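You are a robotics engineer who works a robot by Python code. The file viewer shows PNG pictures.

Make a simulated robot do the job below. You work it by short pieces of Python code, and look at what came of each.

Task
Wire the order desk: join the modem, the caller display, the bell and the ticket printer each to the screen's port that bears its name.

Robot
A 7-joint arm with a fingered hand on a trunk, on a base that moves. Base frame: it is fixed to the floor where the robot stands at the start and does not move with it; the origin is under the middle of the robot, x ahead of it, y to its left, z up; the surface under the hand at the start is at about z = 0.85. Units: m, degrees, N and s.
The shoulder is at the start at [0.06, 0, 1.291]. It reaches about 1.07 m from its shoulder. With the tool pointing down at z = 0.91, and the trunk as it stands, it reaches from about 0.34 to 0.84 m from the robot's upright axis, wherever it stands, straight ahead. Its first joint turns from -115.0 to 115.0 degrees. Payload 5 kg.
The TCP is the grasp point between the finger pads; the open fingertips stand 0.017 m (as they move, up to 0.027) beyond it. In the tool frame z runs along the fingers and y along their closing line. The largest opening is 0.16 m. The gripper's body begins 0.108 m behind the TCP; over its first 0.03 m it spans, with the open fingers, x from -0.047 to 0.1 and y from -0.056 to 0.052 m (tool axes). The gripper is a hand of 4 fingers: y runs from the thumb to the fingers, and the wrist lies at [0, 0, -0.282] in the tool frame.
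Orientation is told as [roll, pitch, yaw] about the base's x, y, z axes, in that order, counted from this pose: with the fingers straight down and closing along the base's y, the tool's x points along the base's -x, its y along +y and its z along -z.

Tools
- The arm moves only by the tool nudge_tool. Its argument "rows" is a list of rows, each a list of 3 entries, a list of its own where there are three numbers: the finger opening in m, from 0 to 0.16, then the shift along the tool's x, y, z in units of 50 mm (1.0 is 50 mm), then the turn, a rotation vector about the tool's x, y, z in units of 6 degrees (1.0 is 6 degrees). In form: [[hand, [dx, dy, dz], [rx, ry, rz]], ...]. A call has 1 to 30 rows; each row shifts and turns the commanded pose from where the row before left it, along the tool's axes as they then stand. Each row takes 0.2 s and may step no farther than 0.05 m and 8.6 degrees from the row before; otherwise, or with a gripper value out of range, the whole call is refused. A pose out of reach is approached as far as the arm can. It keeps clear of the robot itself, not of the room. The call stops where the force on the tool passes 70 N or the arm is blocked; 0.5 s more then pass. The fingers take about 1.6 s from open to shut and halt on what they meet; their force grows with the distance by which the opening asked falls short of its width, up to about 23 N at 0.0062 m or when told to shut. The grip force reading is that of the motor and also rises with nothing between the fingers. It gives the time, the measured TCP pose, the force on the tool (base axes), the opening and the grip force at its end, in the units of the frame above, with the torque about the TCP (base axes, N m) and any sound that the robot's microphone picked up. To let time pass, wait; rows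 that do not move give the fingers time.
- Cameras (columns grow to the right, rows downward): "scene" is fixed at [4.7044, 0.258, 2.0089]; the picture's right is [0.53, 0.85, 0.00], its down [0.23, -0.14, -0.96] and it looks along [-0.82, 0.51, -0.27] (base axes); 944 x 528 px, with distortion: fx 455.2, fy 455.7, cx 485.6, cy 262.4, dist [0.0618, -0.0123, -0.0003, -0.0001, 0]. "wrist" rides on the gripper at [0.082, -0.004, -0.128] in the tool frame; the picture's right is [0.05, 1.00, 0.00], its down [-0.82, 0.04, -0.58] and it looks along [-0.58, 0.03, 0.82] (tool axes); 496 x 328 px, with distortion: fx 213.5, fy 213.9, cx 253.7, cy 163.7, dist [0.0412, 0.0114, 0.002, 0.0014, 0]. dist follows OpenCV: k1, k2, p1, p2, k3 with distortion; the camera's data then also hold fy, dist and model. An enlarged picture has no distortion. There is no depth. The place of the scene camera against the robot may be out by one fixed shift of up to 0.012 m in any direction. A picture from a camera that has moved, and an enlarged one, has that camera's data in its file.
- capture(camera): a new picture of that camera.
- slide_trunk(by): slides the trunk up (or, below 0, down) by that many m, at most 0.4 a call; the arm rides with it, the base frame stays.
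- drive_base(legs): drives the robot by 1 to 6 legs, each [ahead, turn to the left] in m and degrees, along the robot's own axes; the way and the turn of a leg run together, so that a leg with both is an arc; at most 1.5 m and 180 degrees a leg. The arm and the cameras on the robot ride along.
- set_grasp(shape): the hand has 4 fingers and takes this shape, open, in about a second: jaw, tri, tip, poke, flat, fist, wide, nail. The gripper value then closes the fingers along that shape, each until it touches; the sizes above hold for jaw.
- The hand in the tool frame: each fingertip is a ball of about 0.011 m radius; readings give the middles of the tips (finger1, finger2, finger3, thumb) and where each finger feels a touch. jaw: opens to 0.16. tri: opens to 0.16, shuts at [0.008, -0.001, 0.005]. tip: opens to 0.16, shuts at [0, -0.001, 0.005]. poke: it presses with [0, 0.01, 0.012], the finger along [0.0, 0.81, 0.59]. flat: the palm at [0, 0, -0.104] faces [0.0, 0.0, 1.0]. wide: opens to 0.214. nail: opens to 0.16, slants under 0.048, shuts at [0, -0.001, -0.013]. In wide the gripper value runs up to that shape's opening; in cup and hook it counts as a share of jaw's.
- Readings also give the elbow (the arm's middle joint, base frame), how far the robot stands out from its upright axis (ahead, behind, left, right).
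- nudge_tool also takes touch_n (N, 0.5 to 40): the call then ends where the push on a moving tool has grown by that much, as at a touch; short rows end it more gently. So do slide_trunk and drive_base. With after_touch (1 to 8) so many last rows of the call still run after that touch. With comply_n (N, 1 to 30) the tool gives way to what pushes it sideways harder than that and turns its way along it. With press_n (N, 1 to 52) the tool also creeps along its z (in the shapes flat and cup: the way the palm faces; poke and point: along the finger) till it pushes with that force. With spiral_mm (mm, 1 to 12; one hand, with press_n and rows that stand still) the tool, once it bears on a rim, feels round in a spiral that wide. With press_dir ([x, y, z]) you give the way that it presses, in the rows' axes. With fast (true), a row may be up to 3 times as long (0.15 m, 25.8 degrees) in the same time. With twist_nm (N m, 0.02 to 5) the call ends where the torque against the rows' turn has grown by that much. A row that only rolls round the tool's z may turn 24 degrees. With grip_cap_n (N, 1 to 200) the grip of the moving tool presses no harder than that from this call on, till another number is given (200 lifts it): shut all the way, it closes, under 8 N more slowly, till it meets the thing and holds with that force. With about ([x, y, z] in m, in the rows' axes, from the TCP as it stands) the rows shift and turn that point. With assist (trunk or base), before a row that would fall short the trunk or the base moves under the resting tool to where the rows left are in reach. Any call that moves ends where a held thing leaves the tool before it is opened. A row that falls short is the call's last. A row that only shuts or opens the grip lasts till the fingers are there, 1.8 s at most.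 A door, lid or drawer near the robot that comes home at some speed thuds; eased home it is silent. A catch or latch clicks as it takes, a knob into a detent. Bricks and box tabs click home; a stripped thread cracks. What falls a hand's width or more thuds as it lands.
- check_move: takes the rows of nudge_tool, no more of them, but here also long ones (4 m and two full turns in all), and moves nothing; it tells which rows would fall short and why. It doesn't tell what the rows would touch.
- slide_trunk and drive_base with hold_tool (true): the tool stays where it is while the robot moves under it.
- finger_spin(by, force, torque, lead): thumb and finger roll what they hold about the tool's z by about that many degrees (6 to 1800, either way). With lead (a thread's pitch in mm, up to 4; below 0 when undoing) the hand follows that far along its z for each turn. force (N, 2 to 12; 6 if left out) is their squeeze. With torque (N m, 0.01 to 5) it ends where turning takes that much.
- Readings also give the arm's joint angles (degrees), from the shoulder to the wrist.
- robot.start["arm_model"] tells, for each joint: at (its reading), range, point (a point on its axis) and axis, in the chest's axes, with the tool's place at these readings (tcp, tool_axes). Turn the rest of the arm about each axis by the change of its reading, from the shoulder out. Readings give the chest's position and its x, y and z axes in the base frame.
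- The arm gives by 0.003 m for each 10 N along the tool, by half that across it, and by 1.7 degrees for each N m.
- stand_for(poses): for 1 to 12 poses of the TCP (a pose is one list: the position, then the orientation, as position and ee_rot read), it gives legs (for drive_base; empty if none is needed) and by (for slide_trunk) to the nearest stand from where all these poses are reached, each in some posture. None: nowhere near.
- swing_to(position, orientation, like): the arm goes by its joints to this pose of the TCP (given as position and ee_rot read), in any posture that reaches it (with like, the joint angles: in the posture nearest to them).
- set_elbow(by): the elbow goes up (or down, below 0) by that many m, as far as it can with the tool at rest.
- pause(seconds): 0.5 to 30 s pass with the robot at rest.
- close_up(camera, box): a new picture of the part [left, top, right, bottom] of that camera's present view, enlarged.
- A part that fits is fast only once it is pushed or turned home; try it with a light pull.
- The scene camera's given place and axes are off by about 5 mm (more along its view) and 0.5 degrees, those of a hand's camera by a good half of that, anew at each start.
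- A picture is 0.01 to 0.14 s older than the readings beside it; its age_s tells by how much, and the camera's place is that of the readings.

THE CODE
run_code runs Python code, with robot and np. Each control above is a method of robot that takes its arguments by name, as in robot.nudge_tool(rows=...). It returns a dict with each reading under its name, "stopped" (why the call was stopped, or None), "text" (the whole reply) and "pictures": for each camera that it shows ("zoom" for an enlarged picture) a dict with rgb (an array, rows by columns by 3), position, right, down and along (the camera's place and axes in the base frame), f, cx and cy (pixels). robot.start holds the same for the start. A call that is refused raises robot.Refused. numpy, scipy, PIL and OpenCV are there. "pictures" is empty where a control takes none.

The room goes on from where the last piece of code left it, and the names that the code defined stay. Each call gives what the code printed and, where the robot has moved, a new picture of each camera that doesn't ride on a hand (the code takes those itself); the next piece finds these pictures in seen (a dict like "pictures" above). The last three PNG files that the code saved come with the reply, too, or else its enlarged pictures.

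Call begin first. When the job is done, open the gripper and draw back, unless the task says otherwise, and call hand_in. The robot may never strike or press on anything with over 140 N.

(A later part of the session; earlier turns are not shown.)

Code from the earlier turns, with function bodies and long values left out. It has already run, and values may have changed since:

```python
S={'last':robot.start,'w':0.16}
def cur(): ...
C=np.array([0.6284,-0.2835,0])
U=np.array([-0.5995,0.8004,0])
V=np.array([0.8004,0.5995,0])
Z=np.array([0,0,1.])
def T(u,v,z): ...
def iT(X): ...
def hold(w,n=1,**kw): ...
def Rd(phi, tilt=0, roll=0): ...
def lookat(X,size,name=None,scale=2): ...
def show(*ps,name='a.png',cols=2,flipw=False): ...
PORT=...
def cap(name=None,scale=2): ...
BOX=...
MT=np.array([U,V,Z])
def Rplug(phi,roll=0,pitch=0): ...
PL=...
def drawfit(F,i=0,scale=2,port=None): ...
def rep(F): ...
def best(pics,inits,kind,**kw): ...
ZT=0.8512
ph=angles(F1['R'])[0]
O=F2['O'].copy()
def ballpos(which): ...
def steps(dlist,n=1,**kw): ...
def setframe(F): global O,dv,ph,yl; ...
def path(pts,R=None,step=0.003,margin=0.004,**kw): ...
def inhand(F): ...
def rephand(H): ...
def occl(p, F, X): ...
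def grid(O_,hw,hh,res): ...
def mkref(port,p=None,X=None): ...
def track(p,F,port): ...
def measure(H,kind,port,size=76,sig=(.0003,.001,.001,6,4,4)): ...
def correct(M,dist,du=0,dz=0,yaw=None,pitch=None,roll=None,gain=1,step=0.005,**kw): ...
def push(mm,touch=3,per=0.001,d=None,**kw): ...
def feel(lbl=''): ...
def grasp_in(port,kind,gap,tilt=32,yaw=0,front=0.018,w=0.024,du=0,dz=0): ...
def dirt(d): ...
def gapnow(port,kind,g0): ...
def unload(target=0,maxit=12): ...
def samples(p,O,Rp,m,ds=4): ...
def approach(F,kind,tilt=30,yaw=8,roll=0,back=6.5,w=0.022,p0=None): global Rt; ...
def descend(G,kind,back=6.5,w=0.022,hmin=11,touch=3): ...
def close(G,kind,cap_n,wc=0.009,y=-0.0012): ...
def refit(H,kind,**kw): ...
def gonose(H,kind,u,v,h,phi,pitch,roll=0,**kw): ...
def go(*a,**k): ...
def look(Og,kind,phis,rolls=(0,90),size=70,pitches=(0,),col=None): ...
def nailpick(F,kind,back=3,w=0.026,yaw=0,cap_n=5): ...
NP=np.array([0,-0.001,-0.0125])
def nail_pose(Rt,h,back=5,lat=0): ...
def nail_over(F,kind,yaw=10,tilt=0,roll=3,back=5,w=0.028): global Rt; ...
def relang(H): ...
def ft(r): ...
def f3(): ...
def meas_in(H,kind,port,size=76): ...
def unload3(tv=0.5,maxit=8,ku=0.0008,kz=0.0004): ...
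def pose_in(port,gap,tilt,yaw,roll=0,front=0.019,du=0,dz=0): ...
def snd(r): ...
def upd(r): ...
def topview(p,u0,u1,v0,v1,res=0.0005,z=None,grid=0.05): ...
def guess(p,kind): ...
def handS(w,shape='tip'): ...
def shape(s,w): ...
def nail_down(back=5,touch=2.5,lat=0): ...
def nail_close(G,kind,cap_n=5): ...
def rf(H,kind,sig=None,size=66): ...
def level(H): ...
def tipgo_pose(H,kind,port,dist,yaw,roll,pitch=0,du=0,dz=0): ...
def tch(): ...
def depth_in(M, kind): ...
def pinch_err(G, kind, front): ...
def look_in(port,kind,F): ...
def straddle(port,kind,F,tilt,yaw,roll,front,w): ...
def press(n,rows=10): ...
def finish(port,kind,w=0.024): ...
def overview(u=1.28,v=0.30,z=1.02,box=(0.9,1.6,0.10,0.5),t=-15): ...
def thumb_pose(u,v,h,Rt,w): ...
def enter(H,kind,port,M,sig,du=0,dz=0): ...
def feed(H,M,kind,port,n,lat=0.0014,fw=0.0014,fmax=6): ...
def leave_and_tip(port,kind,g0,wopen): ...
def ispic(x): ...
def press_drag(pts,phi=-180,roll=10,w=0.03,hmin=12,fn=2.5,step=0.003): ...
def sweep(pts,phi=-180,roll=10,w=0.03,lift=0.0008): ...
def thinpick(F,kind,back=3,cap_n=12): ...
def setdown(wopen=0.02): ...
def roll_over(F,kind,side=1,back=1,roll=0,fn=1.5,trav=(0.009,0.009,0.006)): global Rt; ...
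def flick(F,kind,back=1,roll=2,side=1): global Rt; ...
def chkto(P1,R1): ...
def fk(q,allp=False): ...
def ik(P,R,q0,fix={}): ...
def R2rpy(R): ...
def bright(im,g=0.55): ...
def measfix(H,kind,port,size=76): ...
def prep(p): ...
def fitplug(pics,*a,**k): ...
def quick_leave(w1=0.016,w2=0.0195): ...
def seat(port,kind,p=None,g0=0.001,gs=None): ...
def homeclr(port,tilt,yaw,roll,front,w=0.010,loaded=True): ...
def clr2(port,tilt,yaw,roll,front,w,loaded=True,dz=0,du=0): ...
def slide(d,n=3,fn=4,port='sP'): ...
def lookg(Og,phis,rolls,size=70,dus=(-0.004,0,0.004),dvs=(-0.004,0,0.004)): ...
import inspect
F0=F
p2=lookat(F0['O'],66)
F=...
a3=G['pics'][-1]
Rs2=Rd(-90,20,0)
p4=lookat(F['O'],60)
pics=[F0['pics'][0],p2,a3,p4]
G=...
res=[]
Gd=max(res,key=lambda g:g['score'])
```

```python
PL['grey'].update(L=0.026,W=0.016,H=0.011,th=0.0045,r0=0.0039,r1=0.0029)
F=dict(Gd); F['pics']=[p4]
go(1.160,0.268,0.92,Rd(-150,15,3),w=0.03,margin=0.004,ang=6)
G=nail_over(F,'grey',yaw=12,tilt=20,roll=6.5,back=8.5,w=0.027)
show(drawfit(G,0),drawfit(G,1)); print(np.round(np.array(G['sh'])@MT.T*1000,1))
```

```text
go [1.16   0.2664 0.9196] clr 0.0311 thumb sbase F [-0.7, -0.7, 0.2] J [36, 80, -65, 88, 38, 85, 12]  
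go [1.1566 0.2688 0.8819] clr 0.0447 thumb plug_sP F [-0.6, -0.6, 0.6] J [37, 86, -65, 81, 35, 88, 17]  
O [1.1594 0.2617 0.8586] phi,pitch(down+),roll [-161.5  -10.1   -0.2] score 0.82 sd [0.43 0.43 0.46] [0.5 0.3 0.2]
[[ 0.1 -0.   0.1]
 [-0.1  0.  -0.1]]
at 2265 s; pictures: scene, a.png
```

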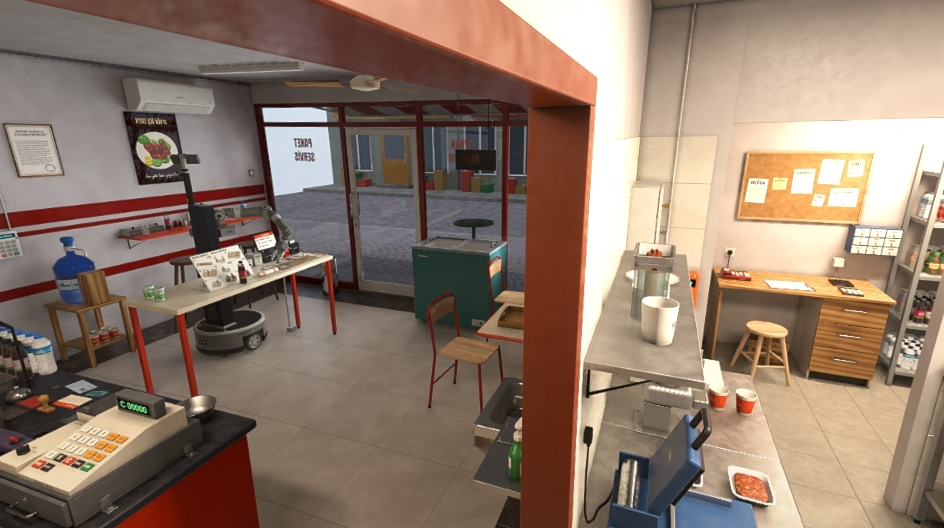

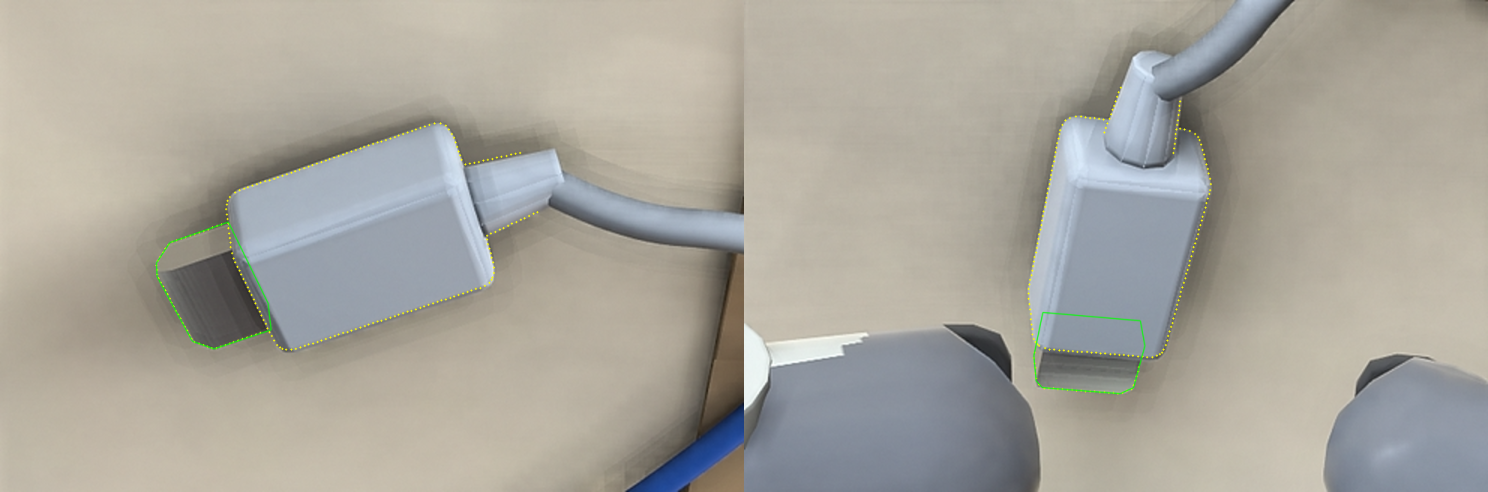

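```python
nail_down(8.5)
A=nail_close(G,'grey'); H=inhand(A)
show(drawfit(A),cols=1)
```

```text
go [1.1571 0.2669 0.8601] clr 0.0416 thumb plug_sP F [0.4, 0.0, -1.0] J [37, 88, -64, 80, 37, 86, 18]  
stopped in row 10: t [1.1593 0.2671 0.854 ] [0.3, 0.4, 1.0] [None, None, None, [0.008, -0.0285, -0.0013]] [-26.   12.8   4.2] [22.6 17.1 14.2]
w 0.0118 g 4.3 f1 [30.5, 109.1, -3.4] f2 [0.0, 15.8, -12.3] f3 [-29.9, 100.9, 1.7] th [-0.2, -20.3, -14.2] [[0.0325, 0.1078, 0.0048], [0.0011, 0.0074, -0.0095], None, [-0.0024, -0.0099, -0.0094]] [2.0, -0.6, 3.0] [-17.3  13.8   4.6] [18.  16.6 11.9] [1.1561 0.2678 0.8543]
O [1.1575 0.2625 0.8598] phi,pitch(down+),roll [-157.3   -8.3    1.8] score 0.75 sd [0.29 0.12 0.31] [0.5 0.3 0.2]
[-4.9 -2.5 -5. ] [ 6.9 11.3  6.7]
at 2271 s; pictures: scene, a.png
```

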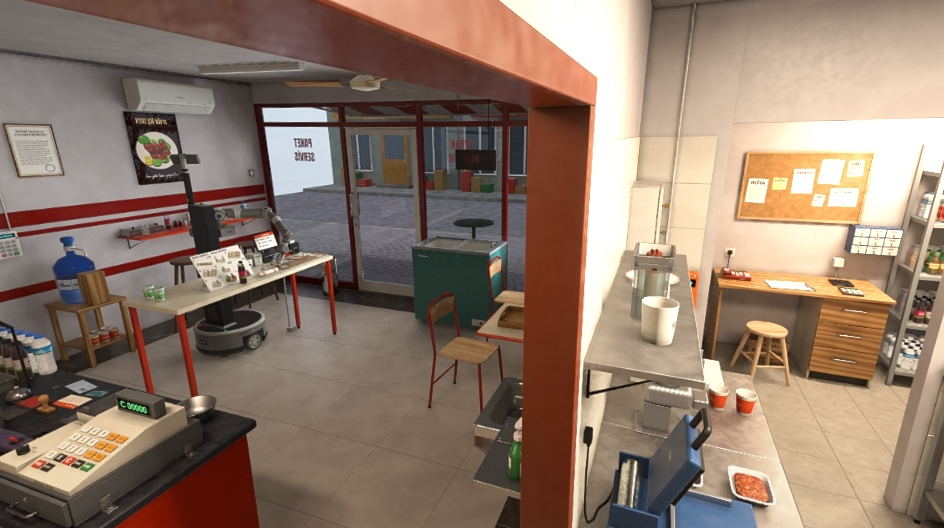

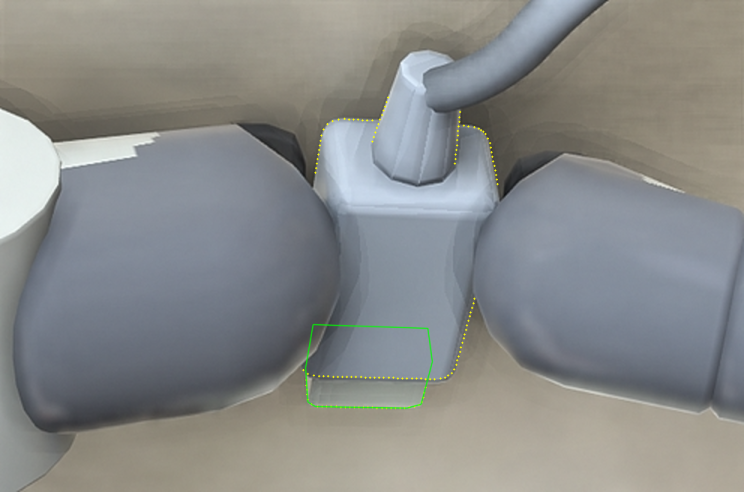

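```python
steps([Z*0.002]*10)
r=hold(0,5,grip_cap_n=8); print(ft(r),tch())
steps([Z*0.005]*4)
A=rf(H,'grey'); H=inhand(A); show(drawfit(A),cols=1)
def f3at(port,dist,yaw,roll,pitch):
    P,R=tipgo_pose(H,'grey',port,dist,yaw,roll,pitch); tips=np.array(S['last']['fingertips'])
    return iT(P+R@tips[2]).round(4),iT(P+R@tips[0]).round(4),iT(P+R@tips[3]).round(4)
for port in('caller','sC'):
  for yaw,roll,pitch in((4,2,-6),(6,2,-6),(6,3,-8),(8,2,-6)):
    print(port,yaw,roll,pitch,f3at(port,0,yaw,roll,pitch))
```

```text
w 0.0000 g 8.4 f1 [29.9, 101.0, 2.1] f2 [0.0, 6.1, -11.5] f3 [-30.2, 98.2, 2.3] th [-0.6, -12.6, -13.8] [None, None, None, None]
inhand [-4.6 -3.3 -4.7] [ 2.4 20.6 10.9] 0.22 w 0.0 g 7.6
caller 4 2 -6 (array([0.9522, 0.1565, 0.912 ]), array([0.954 , 0.2099, 0.8857]), array([1.0618, 0.1765, 0.8924]))
caller 6 2 -6 (array([0.9525, 0.1598, 0.912 ]), array([0.9562, 0.2132, 0.8857]), array([1.0628, 0.176 , 0.8924]))
caller 6 3 -8 (array([0.953 , 0.1608, 0.9136]), array([0.9563, 0.2132, 0.8855]), array([1.0629, 0.1761, 0.8912]))
caller 8 2 -6 (array([0.953 , 0.1632, 0.912 ]), array([0.9585, 0.2164, 0.8857]), array([1.0638, 0.1755, 0.8924]))
sC 4 2 -6 (array([1.049 , 0.1562, 0.9121]), array([1.0509, 0.2097, 0.8858]), array([1.1587, 0.1763, 0.8925]))
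sC 6 2 -6 (array([1.0494, 0.1596, 0.9121]), array([1.0531, 0.213 , 0.8858]), array([1.1597, 0.1758, 0.8925]))
sC 6 3 -8 (array([1.0499, 0.1605, 0.9137]), array([1.0531, 0.213 , 0.8856]), array([1.1598, 0.1758, 0.8913]))
sC 8 2 -6 (array([1.0498, 0.163 , 0.9121]), array([1.0554, 0.2162, 0.8858]), array([1.1606, 0.1753, 0.8925]))
at 2276 s; pictures: scene, a.png
```

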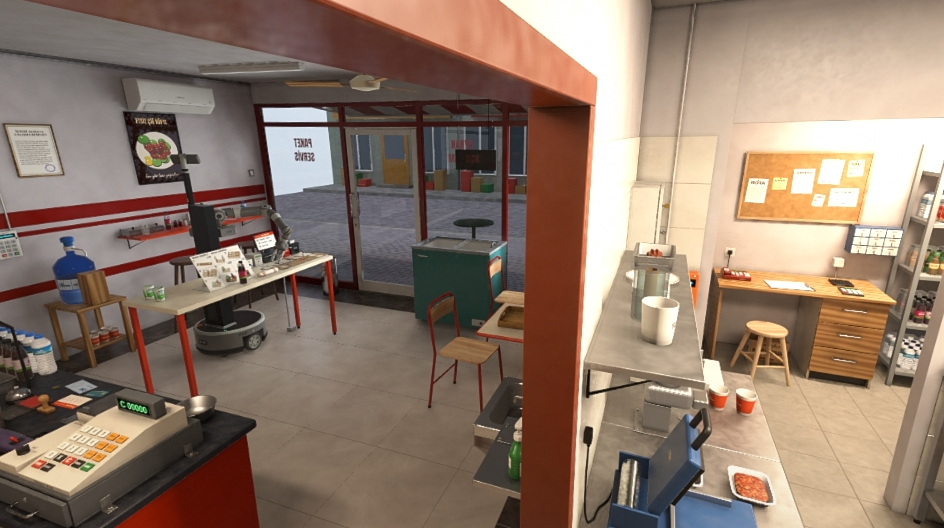

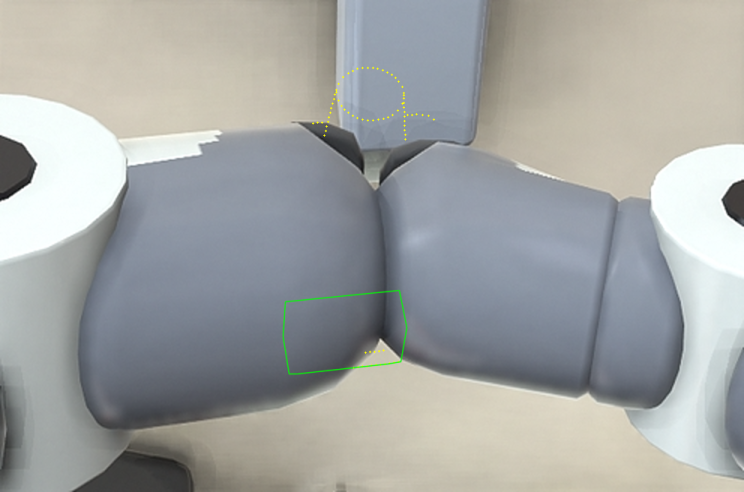

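```python
hold(0.03,4)
go(1.158,0.266,0.905,Rd(-150,12,3),margin=0.003,ang=5)
F=lookg(T(1.1585,0.262,ZT+0.006),(-158,-150),(0,))
show(drawfit(F),cap('wrist'))
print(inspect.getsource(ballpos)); print(NP)
```

```text
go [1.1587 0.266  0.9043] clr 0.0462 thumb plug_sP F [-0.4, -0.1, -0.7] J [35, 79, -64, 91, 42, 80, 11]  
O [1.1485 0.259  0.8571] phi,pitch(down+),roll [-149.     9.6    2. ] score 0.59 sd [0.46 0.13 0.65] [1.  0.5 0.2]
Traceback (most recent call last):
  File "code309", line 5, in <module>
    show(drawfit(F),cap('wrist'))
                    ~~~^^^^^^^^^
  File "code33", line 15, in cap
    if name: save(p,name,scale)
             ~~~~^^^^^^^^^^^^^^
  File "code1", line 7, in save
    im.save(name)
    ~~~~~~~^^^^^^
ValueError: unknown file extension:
at 2280 s; pictures: scene, 2548_zoom.png
```

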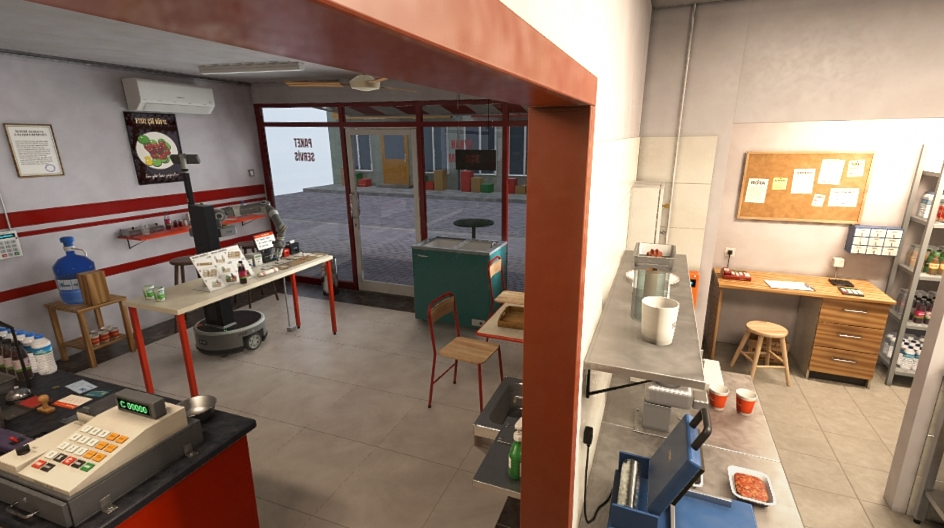

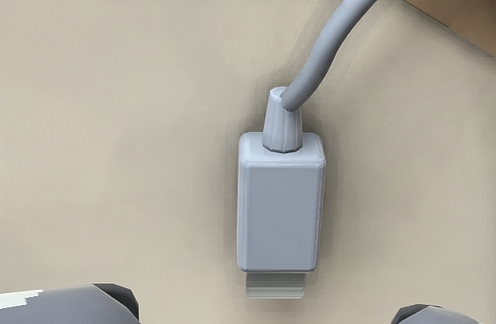

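```python
print(NP)
p=F['pics'][0]
F=best([p],[(T(1.151+du,0.258+dv_,0.8585),Rplug(a,0,-10)) for a in(-148,) for du in(-.002,0,.002) for dv_ in(-.003,0,.003)],'grey',sig=(.004,.004,.0005,10,4,15)); rep(F)
show(drawfit(F),cap())
```

```text
[ 0.     -0.001  -0.0125]
O [1.1476 0.2575 0.8574] phi,pitch(down+),roll [-149.8   -8.9    0.8] score 0.84 sd [0.2  0.03 0.38] [0.6 0.5 0.2]
at 2280 s; pictures: a.png
```

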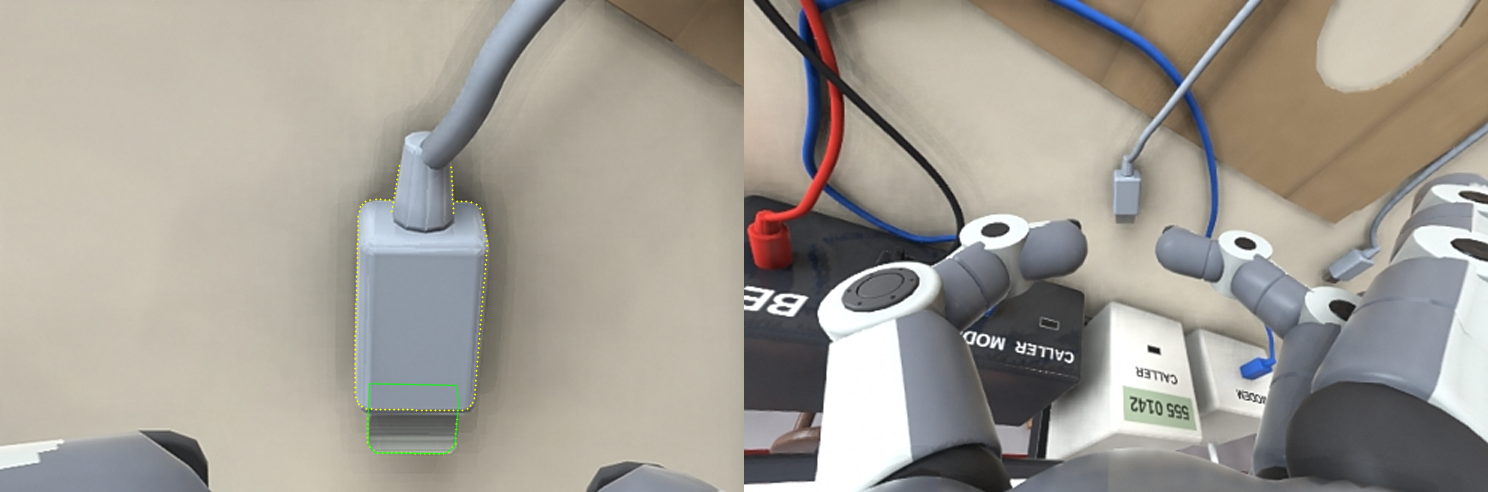

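```python
def mkH(yaw,tilt,roll,ahead=6.5):
    Rh=Rd(-180+yaw,tilt,roll); Rp=Rplug(-180); return np.array([-ahead/1000,-0.002,-0.005]),Rh.T@Rp
def clrN(Hh,port,dist,yaw,roll,pitch,w=0.012,shape_='nail',n=4):
    P,Rt_=tipgo_pose(Hh,'grey',port,dist,yaw,roll,pitch); S['loaded']=True; hs=handS(w,shape_); S['loaded']=False; out={}
    for k,s_ in hs.items():
        X=(s_[:,:3]@Rt_.T+P-C)@MT.T; r=s_[:,3]
        for nm,b in BOX.items():
            b=np.array(b,float)
            if nm.startswith('plug_'): b[3]=0.174; b[5]=0.8962
            d=np.linalg.norm(np.maximum(np.maximum(b[0::2]-X,X-b[1::2]),0),axis=1); out[k+'-'+nm]=(d-r).min()
    return sorted((round(float(v)*1000,1),k) for k,v in out.items())[:n]
for hy,ht,hr in((12,4,3),(12,8,3),(12,8,4.5),(12,13,6.5)):
    Hh=mkH(hy,ht,hr)
    print(hy,ht,hr,'caller',clrN(Hh,'caller',-0.003,4,3,-6))
    print(hy,ht,hr,'sC',clrN(Hh,'sC',-0.003,4,-3,-6))
```

```text
12 4 3 caller [(-7.7, 'thumb-sbase'), (-2.5, 'f3-plug_modem'), (1.5, 'thumb-caller'), (11.5, 'f3-modem')]
12 4 3 sC [(-9.7, 'thumb-plug_sM'), (-6.2, 'thumb-sbase'), (9.7, 'f3-caller'), (18.1, 'thumb-plug_sP')]
12 8 3 caller [(-4.8, 'thumb-sbase'), (-2.4, 'f3-plug_modem'), (2.4, 'thumb-caller'), (11.8, 'f3-modem')]
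12 8 3 sC [(-10.3, 'thumb-plug_sM'), (-3.7, 'thumb-sbase'), (10.4, 'f3-caller'), (17.0, 'thumb-plug_sP')]
12 8 4.5 caller [(-5.3, 'thumb-sbase'), (-2.3, 'f3-plug_modem'), (2.2, 'thumb-caller'), (12.0, 'f3-modem')]
12 8 4.5 sC [(-11.4, 'thumb-plug_sM'), (-4.4, 'thumb-sbase'), (10.7, 'f3-caller'), (15.1, 'thumb-plug_sP')]
12 13 6.5 caller [(-2.5, 'thumb-sbase'), (-0.3, 'f3-plug_modem'), (2.9, 'thumb-caller'), (12.1, 'f3-modem')]
12 13 6.5 sC [(-13.6, 'thumb-plug_sM'), (-1.5, 'thumb-sbase'), (10.8, 'f3-caller'), (11.0, 'thumb-plug_sP')]
at 2280 s; pictures: none, as the robot has not moved
```

```python
S['loaded']=True; hs=handS(0.012,'nail'); S['loaded']=False
print(np.round(hs['thumb'][::2]*1000,0))
for hy in(4,7,10):
  for ht,hr in((4,3),(8,4),(13,4),(13,6.5),(18,4)):
    Hh=mkH(hy,ht,hr,6)
    print(hy,ht,hr,'caller',clrN(Hh,'caller',-0.003,2,3,-6))
```

```text
[[  0. -19. -13.  13.]
 [  0. -40. -18.  14.]
 [  0. -61. -30.  16.]
 [  0. -81. -50.  17.]
 [  0. -54. -93.  18.]]
4 4 3 caller [(-5.9, 'f3-modem'), (-2.5, 'f3-plug_modem'), (2.8, 'f3-caller'), (6.1, 'thumb-sbase')]
4 8 4 caller [(-6.0, 'f3-modem'), (-2.2, 'f3-plug_modem'), (6.7, 'f3-caller'), (8.3, 'thumb-sbase')]
4 13 4 caller [(-6.2, 'f3-modem'), (-1.6, 'f3-plug_modem'), (9.7, 'thumb-caller'), (10.3, 'thumb-sbase')]
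4 13 6.5 caller [(-5.8, 'f3-modem'), (0.7, 'f3-plug_modem'), (9.4, 'thumb-caller'), (9.8, 'thumb-sbase')]
4 18 4 caller [(-6.2, 'f3-modem'), (-0.5, 'f3-plug_modem'), (10.5, 'thumb-caller'), (12.1, 'thumb-sbase')]
7 4 3 caller [(-3.1, 'f3-plug_modem'), (-0.7, 'f3-modem'), (1.8, 'thumb-sbase'), (5.5, 'f3-caller')]
7 8 4 caller [(-2.9, 'f3-plug_modem'), (-0.8, 'f3-modem'), (4.5, 'thumb-sbase'), (6.7, 'thumb-caller')]
7 13 4 caller [(-2.4, 'f3-plug_modem'), (-1.0, 'f3-modem'), (7.1, 'thumb-sbase'), (7.6, 'thumb-caller')]
7 13 6.5 caller [(-0.6, 'f3-modem'), (-0.1, 'f3-plug_modem'), (6.6, 'thumb-sbase'), (7.3, 'thumb-caller')]
7 18 4 caller [(-1.3, 'f3-plug_modem'), (-1.0, 'f3-modem'), (8.4, 'thumb-caller'), (8.9, 'thumb-sbase')]
10 4 3 caller [(-3.4, 'f3-plug_modem'), (-2.4, 'thumb-sbase'), (3.8, 'thumb-caller'), (4.6, 'f3-modem')]
10 8 4 caller [(-3.2, 'f3-plug_modem'), (0.2, 'thumb-sbase'), (4.5, 'f3-modem'), (4.6, 'thumb-caller')]
10 13 4 caller [(-2.9, 'f3-plug_modem'), (3.6, 'thumb-sbase'), (4.3, 'f3-modem'), (5.5, 'thumb-caller')]
10 13 6.5 caller [(-0.7, 'f3-plug_modem'), (3.0, 'thumb-sbase'), (4.7, 'f3-modem'), (5.3, 'thumb-caller')]
10 18 4 caller [(-1.9, 'f3-plug_modem'), (4.3, 'f3-modem'), (5.7, 'thumb-sbase'), (6.3, 'thumb-caller')]
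at 2280 s; pictures: none, as the robot has not moved
```

```python
G=nail_over(F,'grey',yaw=7,tilt=14,roll=3.5,back=7.5,w=0.027)
nail_down(7.5)
A=nail_close(G,'grey'); H=inhand(A)
show(drawfit(G,1),drawfit(A))
```

```text
go [1.1486 0.2641 0.8809] clr 0.0334 thumb plug_sM F [-0.2, 0.6, -0.1] J [36, 81, -62, 90, 42, 77, 8]  
O [1.1472 0.2578 0.857 ] phi,pitch(down+),roll [-149.9   -8.9   -0.1] score 0.83 sd [0.46 0.42 0.52] [0.4 0.4 0.1]
go [1.146  0.2624 0.8574] clr 0.027 thumb plug_sP F [-0.1, 0.5, -0.4] J [36, 84, -61, 89, 45, 76, 7]  
stopped in row 11: t [1.1469 0.2622 0.8505] [-0.6, -0.2, 0.7] [None, None, None, [0.0073, -0.0275, -0.0027]] [-23.8  11.4   2.9] [24.6 11.9  9.9]
w 0.0122 g 4.4 f1 [30.3, 117.7, -9.2] f2 [-0.4, 14.9, -11.7] f3 [-29.9, 108.8, -1.6] th [0.0, -20.8, -14.2] [[0.031, 0.1157, 0.0002], [0.0005, 0.0059, -0.0124], None, [-0.0013, -0.0094, -0.0129]] [0.8, 0.2, 3.6] [-19.   13.    3.8] [16.6 13.2  7.2] [1.1462 0.262  0.8519]
O [1.1467 0.2583 0.8594] phi,pitch(down+),roll [-148.4   -6.9    2.3] score 0.85 sd [0.22 0.06 0.28] [0.5 0.3 0.1]
[-4.2 -2.1 -6.7] [5.  6.6 2.4]
at 2288 s; pictures: scene, a.png
```

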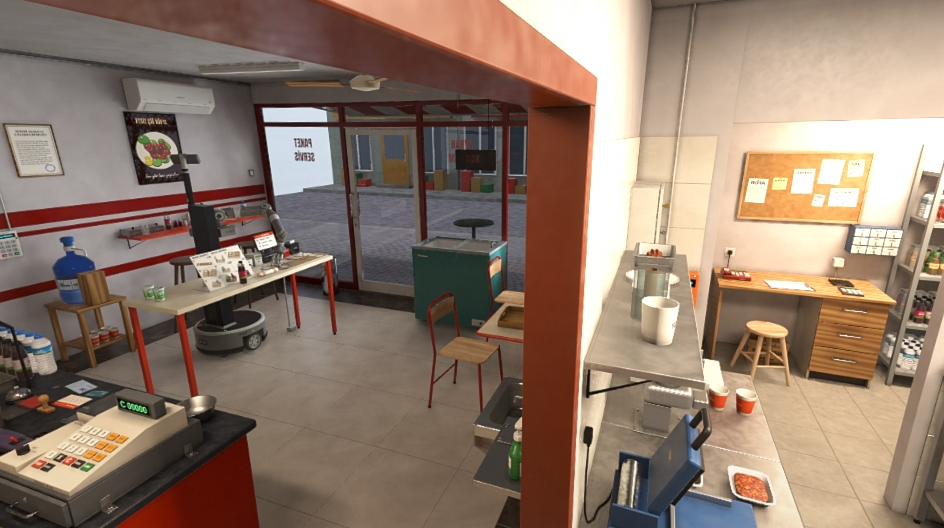

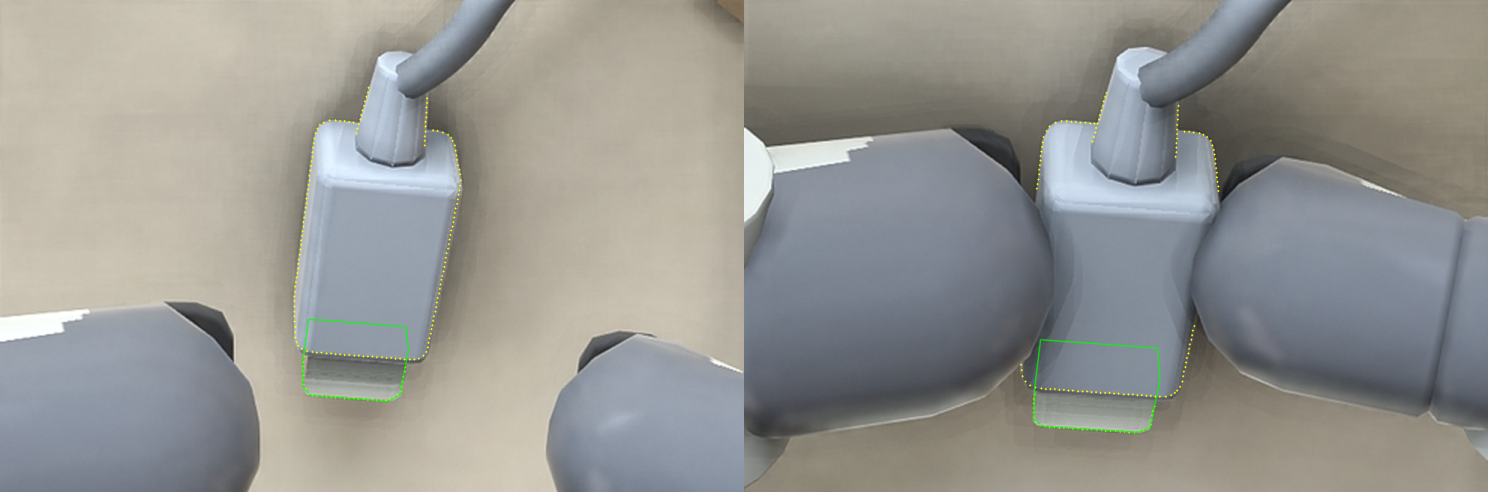

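```python
for yw in(3,5,7):
  for ro,pi in((2,-6),(3,-9)):
    print(yw,ro,pi,clrN(H,'caller',-0.003,yw,ro,pi))
H2=(H[0]+np.array([-0.003,0,0]),H[1])
for yw in(3,5,7):
    print('3 more',yw,clrN(H2,'caller',-0.003,yw,2,-7))
```

```text
3 2 -6 [(-5.0, 'f3-modem'), (-3.0, 'f3-plug_modem'), (3.4, 'thumb-sbase'), (5.3, 'thumb-caller')]
3 3 -9 [(-4.8, 'f3-modem'), (-3.0, 'f3-plug_modem'), (4.5, 'thumb-sbase'), (5.4, 'thumb-caller')]
5 2 -6 [(-2.6, 'f3-plug_modem'), (-1.6, 'f3-modem'), (0.5, 'thumb-sbase'), (3.8, 'thumb-caller')]
5 3 -9 [(-2.6, 'f3-plug_modem'), (-1.3, 'f3-modem'), (1.9, 'thumb-sbase'), (3.9, 'thumb-caller')]
7 2 -6 [(-2.5, 'thumb-sbase'), (-2.1, 'f3-plug_modem'), (1.9, 'f3-modem'), (2.4, 'thumb-caller')]
7 3 -9 [(-2.1, 'f3-plug_modem'), (-1.1, 'thumb-sbase'), (2.1, 'f3-modem'), (2.5, 'thumb-caller')]
3 more 3 [(-2.6, 'f3-plug_modem'), (-2.2, 'f3-modem'), (6.8, 'thumb-sbase'), (8.2, 'thumb-caller')]
3 more 5 [(-2.1, 'f3-plug_modem'), (1.3, 'f3-modem'), (3.9, 'thumb-sbase'), (6.8, 'thumb-caller')]
3 more 7 [(-1.5, 'f3-plug_modem'), (1.0, 'thumb-sbase'), (4.8, 'f3-modem'), (5.3, 'thumb-caller')]
at 2288 s; pictures: none, as the robot has not moved
```

```python
r=hold(0.025,8); print(ft(r),tch(),r['contact_force'])
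steps([Z*0.002]*2); upd(robot.pause(seconds=0.5))
p=lookat(O,66); G=fitplug([p],A['O'],A['R'],'grey',sig=(.002,.002,.0005,6,4,8)); rep(G); setframe(G); Rt=Rd(ph+8,14,3.5)
r=go(*iT(nail_pose(Rt,15,9.7)),Rt,margin=-0.01,step=0.002)
r=path([nail_pose(Rt,7,9.7)],step=0.001,touch_n=2.5,margin=-0.01); print((r['stopped'] or '')[:20],iT(cur()[0]),r['contact_force'],r.get('touch'),ballpos('t'),ballpos('f'))
A=nail_close(G,'grey'); H=inhand(A)
show(drawfit(G),drawfit(A))
for yw in(3,5,7): print(yw,clrN(H,'caller',-0.003,yw,2,-7))
```

```text
w 0.0266 g 0.0 f1 [29.9, 125.1, -14.8] f2 [0.3, 22.8, -12.5] f3 [-29.8, 125.0, -15.0] th [0.2, -27.7, -14.3] [None, None, None, [8, -22, -1]] [-0.2, 0.6, 4.6]
O [1.1483 0.2578 0.8585] phi,pitch(down+),roll [-149.1   -7.7    0.1] score 0.85 sd [0.2  0.03 0.24] [0.4 0.3 0.1]
go [1.1507 0.2665 0.8552] clr 0.0263 thumb plug_sP F [1.1, -0.4, 0.6] J [36, 84, -61, 88, 45, 75, 7]  
stopped in row 7: th [1.1513 0.2653 0.851 ] [-0.8, 0.4, 1.5] [None, None, None, [0.0076, -0.0245, -0.0022]] [-25.   11.9   8.3] [22.6 13.3 14.3]
w 0.0118 g 5.0 f1 [30.3, 115.6, -7.9] f2 [-0.2, 15.0, -13.0] f3 [-29.7, 99.8, 2.1] th [-0.7, -20.1, -13.3] [[0.0315, 0.115, 0.0016], [0.0009, 0.0063, -0.0105], None, [-0.0012, -0.0089, -0.013]] [1.4, -1.4, 4.1] [-18.4  10.8   7.6] [16.2 13.3 12.9] [1.15   0.2661 0.8506]
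O [1.148  0.2595 0.8594] phi,pitch(down+),roll [-147.4   -7.     0.3] score 0.85 sd [0.26 0.07 0.3 ] [0.5 0.3 0.1]
[-8.2 -2.4 -6.3] [5.6 6.9 5.1]
3 [(-2.7, 'f3-plug_modem'), (0.5, 'f3-modem'), (6.6, 'thumb-sbase'), (8.7, 'thumb-caller')]
5 [(-2.1, 'f3-plug_modem'), (3.6, 'thumb-sbase'), (3.9, 'f3-modem'), (7.2, 'thumb-caller')]
7 [(-1.5, 'f3-plug_modem'), (0.6, 'thumb-sbase'), (5.8, 'thumb-caller'), (7.4, 'f3-modem')]
at 2297 s; pictures: scene, a.png
```

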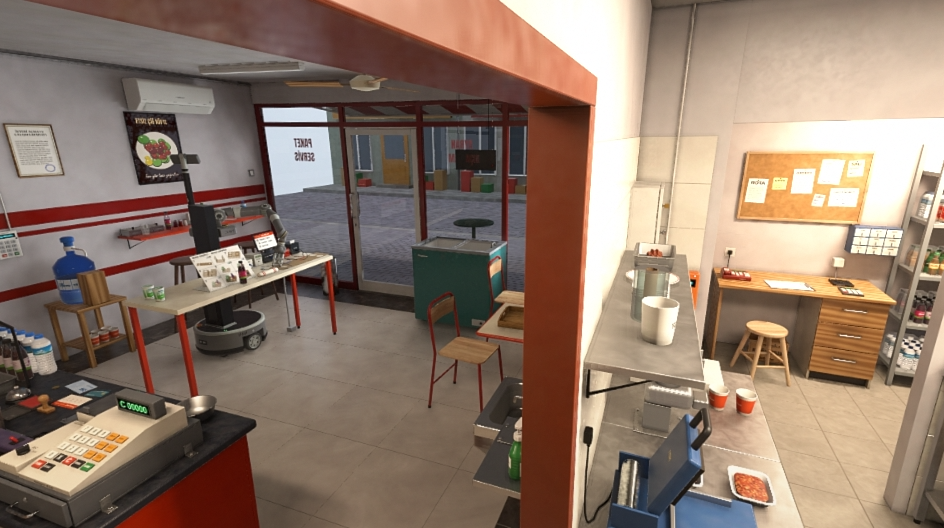

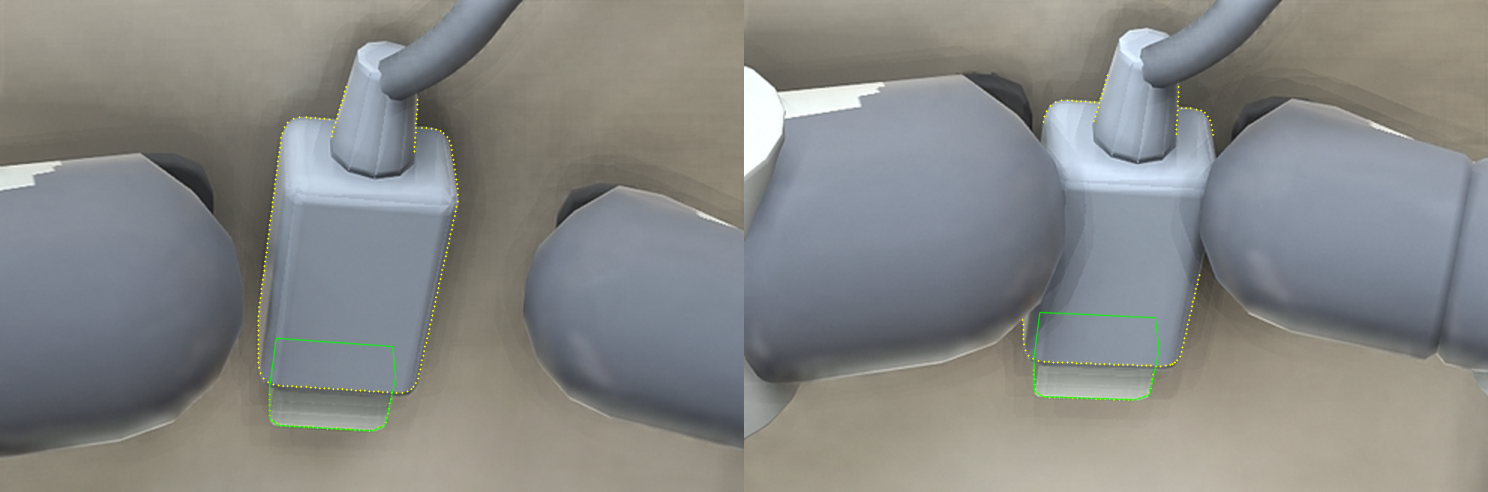

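```python
r=steps([Z*0.002]*8); print(r['stopped'],ft(r),tch())
A=rf(H,'grey'); H=inhand(A); show(drawfit(A),cols=1)
```

```text
None w 0.0115 g 3.4 f1 [30.0, 108.9, -4.0] f2 [-0.1, 15.1, -11.3] f3 [-29.7, 109.4, -2.8] th [-0.7, -20.1, -13.3] [None, [0, 7, -11], None, [-2, -9, -13]]
inhand [-8.1 -2.2 -5.8] [5.3 6.7 3.6] 0.86 w 0.0115 g 2.6
at 2300 s; pictures: scene, a.png
```

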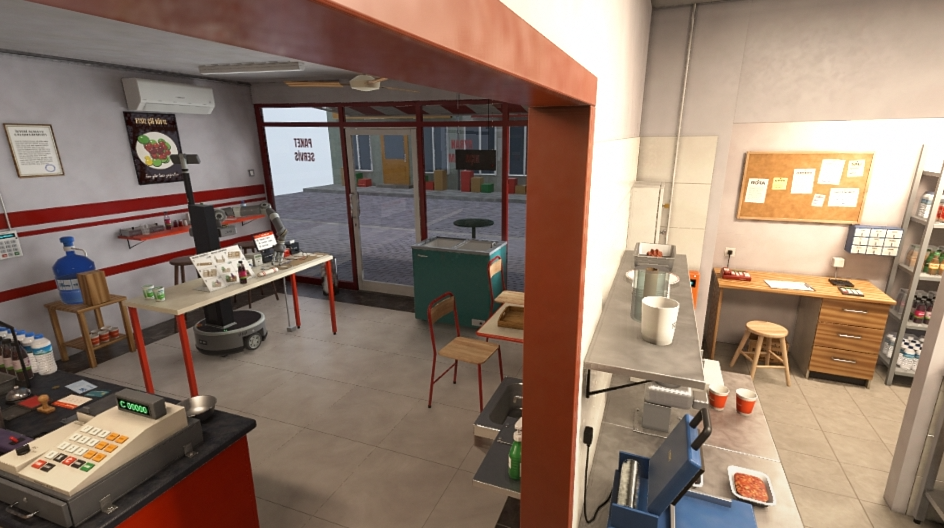

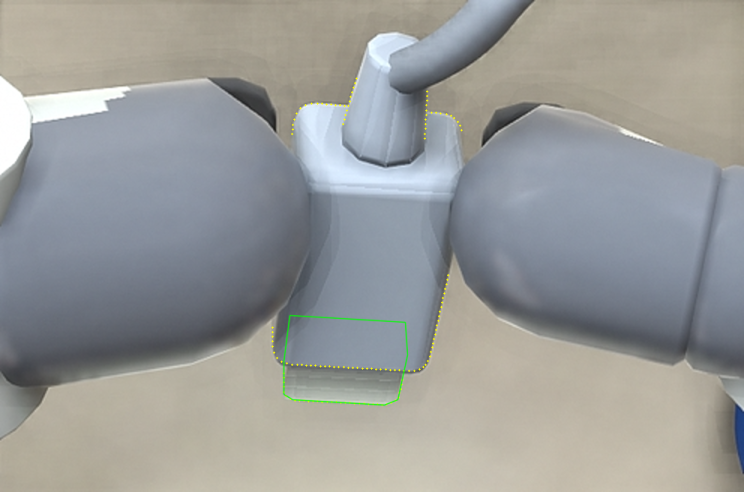

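```python
r=hold(0,5,grip_cap_n=8); print(ft(r),tch())
A=rf(H,'grey'); H=inhand(A); show(drawfit(A),cols=1)
for yw in(3,5,7): print(yw,clrN(H,'caller',-0.003,yw,2,-7),f3at('caller',-0.003,yw,2,-7)[0])
```

```text
w 0.0115 g 3.8 f1 [30.0, 108.1, -1.7] f2 [-0.1, 15.1, -11.3] f3 [-29.8, 107.7, -2.4] th [-0.7, -20.1, -13.3] [None, [1, 8, -11], None, [-1, -10, -12]]
inhand [-8.1 -2.2 -5.7] [5.3 6.6 3.3] 0.86 w 0.0115 g 3.4
3 [(-2.5, 'f3-plug_modem'), (-0.4, 'f3-modem'), (7.3, 'thumb-sbase'), (9.1, 'thumb-caller')] [0.9386 0.1626 0.8987]
5 [(-2.0, 'f3-plug_modem'), (3.1, 'f3-modem'), (4.4, 'thumb-sbase'), (7.6, 'thumb-caller')] [0.9393 0.1664 0.8987]
7 [(-1.3, 'f3-plug_modem'), (1.4, 'thumb-sbase'), (6.1, 'thumb-caller'), (6.5, 'f3-modem')] [0.9401 0.1702 0.8987]
at 2301 s; pictures: scene, a.png
```

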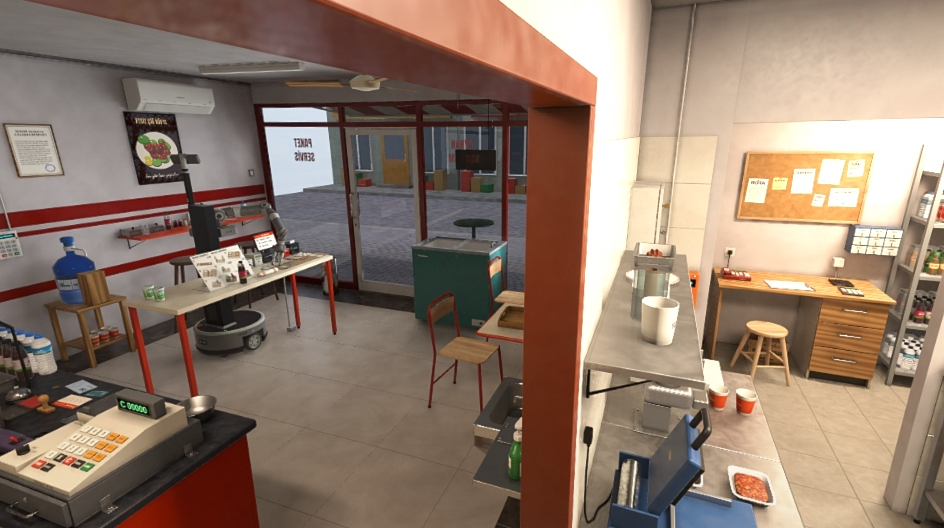

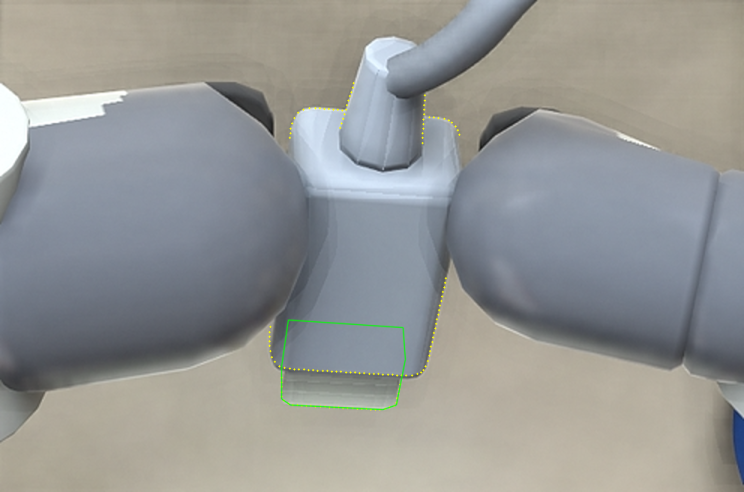

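```python
for ro in(5,6.5,8):
    print(ro,clrN(H,'caller',-0.003,5,ro,-4),f3at('caller',-0.003,5,ro,-4)[0])
PORT['caller'][1]=0.1475; PORT['sC'][1]=0.1475
P,R=tipgo_pose(H,'grey','caller',0.03,5,7,-4,dz=0.004)
go(*iT(cur()[0]+Z*0.025),margin=0.002,step=0.008)
go(*iT(P),R,margin=0.002,step=0.012,ang=4)
A=rf(H,'grey'); H=inhand(A); print(ft(S['last']))
P,R=tipgo_pose(H,'grey','caller',0.012,5,7,-4,dz=0.001)
go(*iT(P),R,margin=-0.01,step=0.004,ang=2)
M=measfix(H,'grey','caller'); print(f3())
show(drawfit(A),M['im'])
```

```text
5 [(-1.7, 'f3-plug_modem'), (2.2, 'thumb-sbase'), (3.4, 'f3-modem'), (7.2, 'thumb-caller')] [0.9399 0.1663 0.9051]
6.5 [(-0.8, 'f3-plug_modem'), (2.0, 'thumb-sbase'), (3.5, 'f3-modem'), (7.1, 'thumb-caller')] [0.9404 0.1665 0.9079]
8 [(0.7, 'f3-plug_modem'), (1.8, 'thumb-sbase'), (3.7, 'f3-modem'), (7.0, 'thumb-caller')] [0.9409 0.1666 0.9108]
go [1.1492 0.2651 0.8918] clr 0.0348 thumb plug_sP F [0.6, 0.2, -0.9] J [36, 80, -62, 90, 41, 77, 6]  
go [1.0488 0.2085 0.8863] clr 0.0064 f3 plug_modem F [0.4, 1.1, 0.3] J [36, 82, -66, 105, 51, 74, 17]  
inhand [-8.6 -2.1 -5.3] [5.1 4.2 3.5] 0.74 w 0.0115 g 3.3
w 0.0115 g 3.3 f1 [30.0, 108.1, -1.7] f2 [-0.3, 14.7, -11.7] f3 [-29.8, 107.7, -2.4] th [-0.7, -20.1, -13.3]
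go [1.0509 0.1889 0.8838] clr -0.0002 f3 plug_modem F [1.3, -0.2, -0.8] J [33, 82, -66, 110, 57, 71, 15]  
port [1.0482 0.1475 0.8906] 0.87 | tip-port du,dv,dz mm [ 1.85 11.61  0.54] | plug [-175.4   -4.1    7.3] 0.71 F [ 0.1  0.1 -0.4] w 0.0115
f3 uvz [0.9419 0.1798 0.91  ] tool [-29.8 107.7  -2.4] touch [None, [0.0006, 0.0065, -0.011], None, [-0.0003, -0.009, -0.0119]]
at 2307 s; pictures: scene, a.png
```

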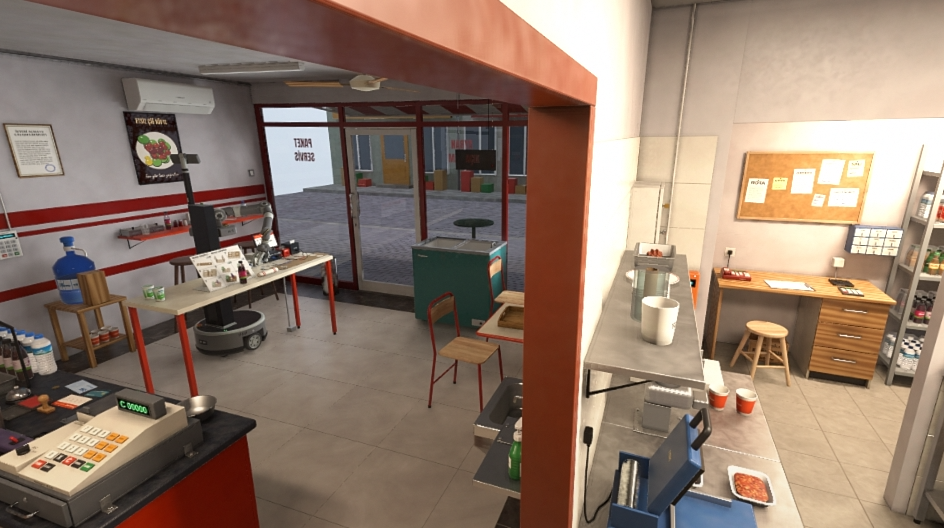

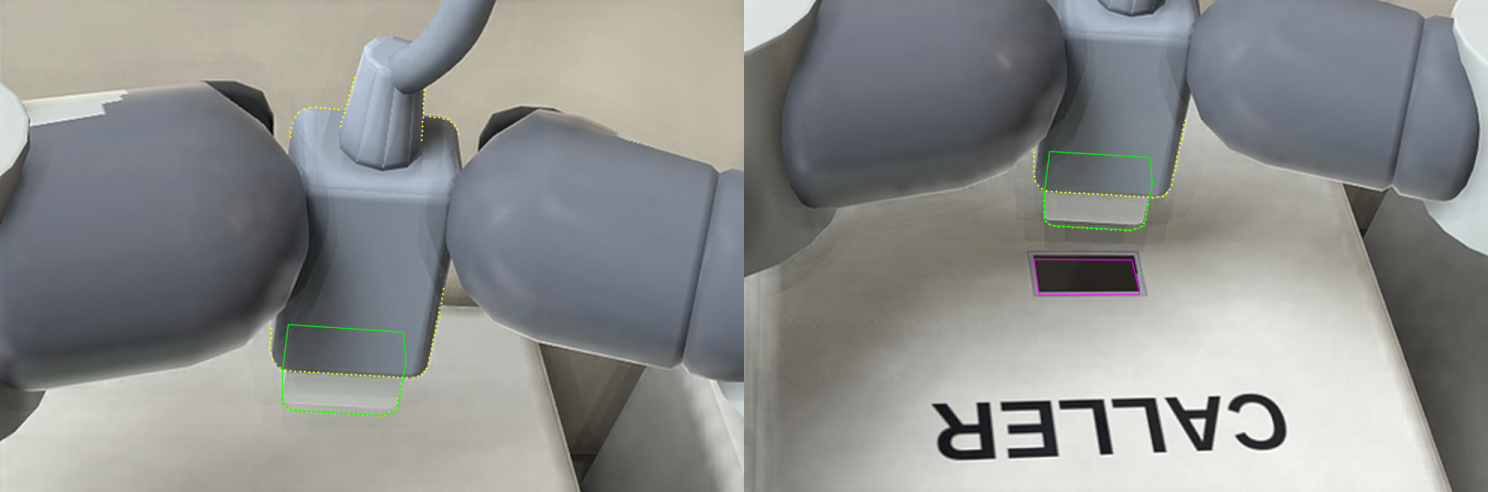

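```python
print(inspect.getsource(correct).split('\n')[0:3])
correct(M,0.004,yaw=4.5,roll=6.5,pitch=-3,dz=-0.0003)
M=measfix(H,'grey','caller'); print(f3())
show(M['im'],cols=1)
```

```text
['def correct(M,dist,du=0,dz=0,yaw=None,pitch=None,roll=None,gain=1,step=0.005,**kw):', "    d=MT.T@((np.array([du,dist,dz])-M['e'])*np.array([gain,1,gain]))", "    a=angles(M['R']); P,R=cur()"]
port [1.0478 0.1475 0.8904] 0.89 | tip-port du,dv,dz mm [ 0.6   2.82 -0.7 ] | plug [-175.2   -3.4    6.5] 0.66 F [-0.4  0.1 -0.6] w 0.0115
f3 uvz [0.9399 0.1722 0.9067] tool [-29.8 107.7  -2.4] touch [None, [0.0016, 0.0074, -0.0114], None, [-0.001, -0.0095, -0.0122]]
at 2309 s; pictures: scene, a.png
```

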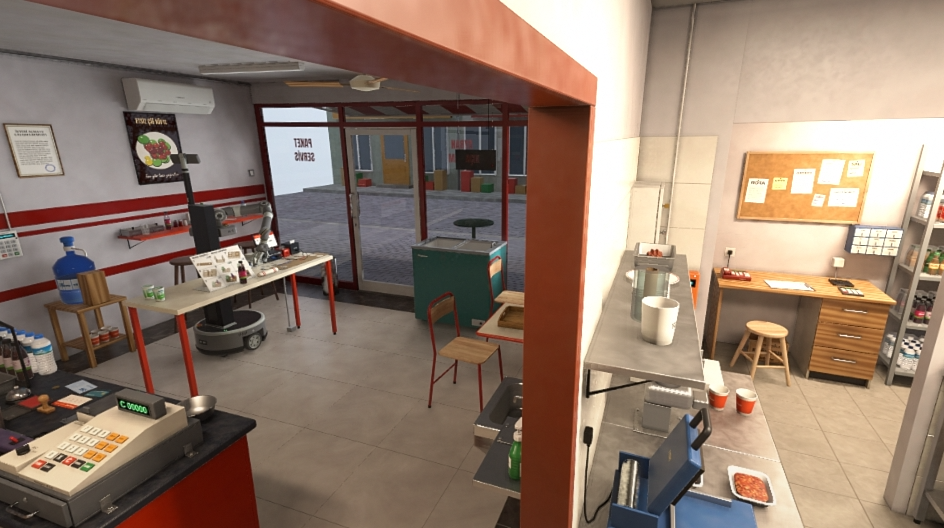

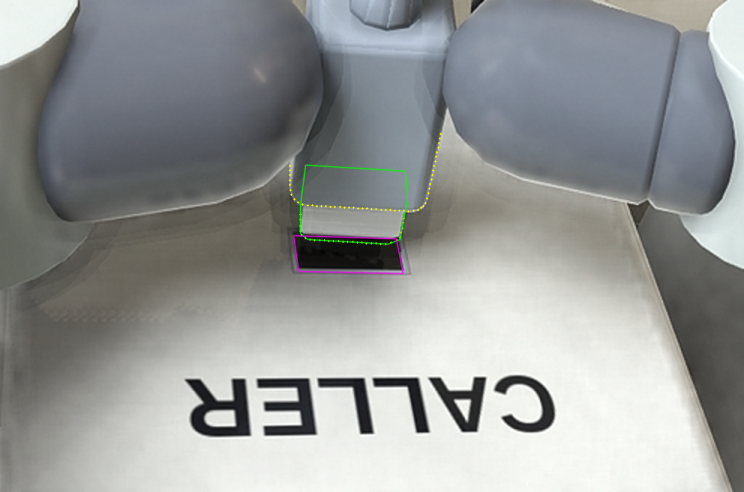

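```python
r=push(5,2.5,d=-V-U*0.12)
M=measfix(H,'grey','caller'); print(f3())
show(M['im'],M['pics'][0])
```

```text
push [-1.4 -5.1  2. ] F [-0.4 -0.9  0.2] stopped in row 5: the force on the tool  | sound: []
port [1.0477 0.1475 0.8917] 0.95 | tip-port du,dv,dz mm [-0.3  -0.67  0.11] | plug [-175.3   -3.4    6.8] 0.34 F [-0.1  0.2  1. ] w 0.0111
f3 uvz [0.944  0.1647 0.9039] tool [-30.3 101.1   1.9] touch [None, [0.0004, 0.0072, -0.0108], [-0.0292, 0.1029, 0.0092], [0.001, -0.0097, -0.012]]
at 2311 s; pictures: scene, a.png
```

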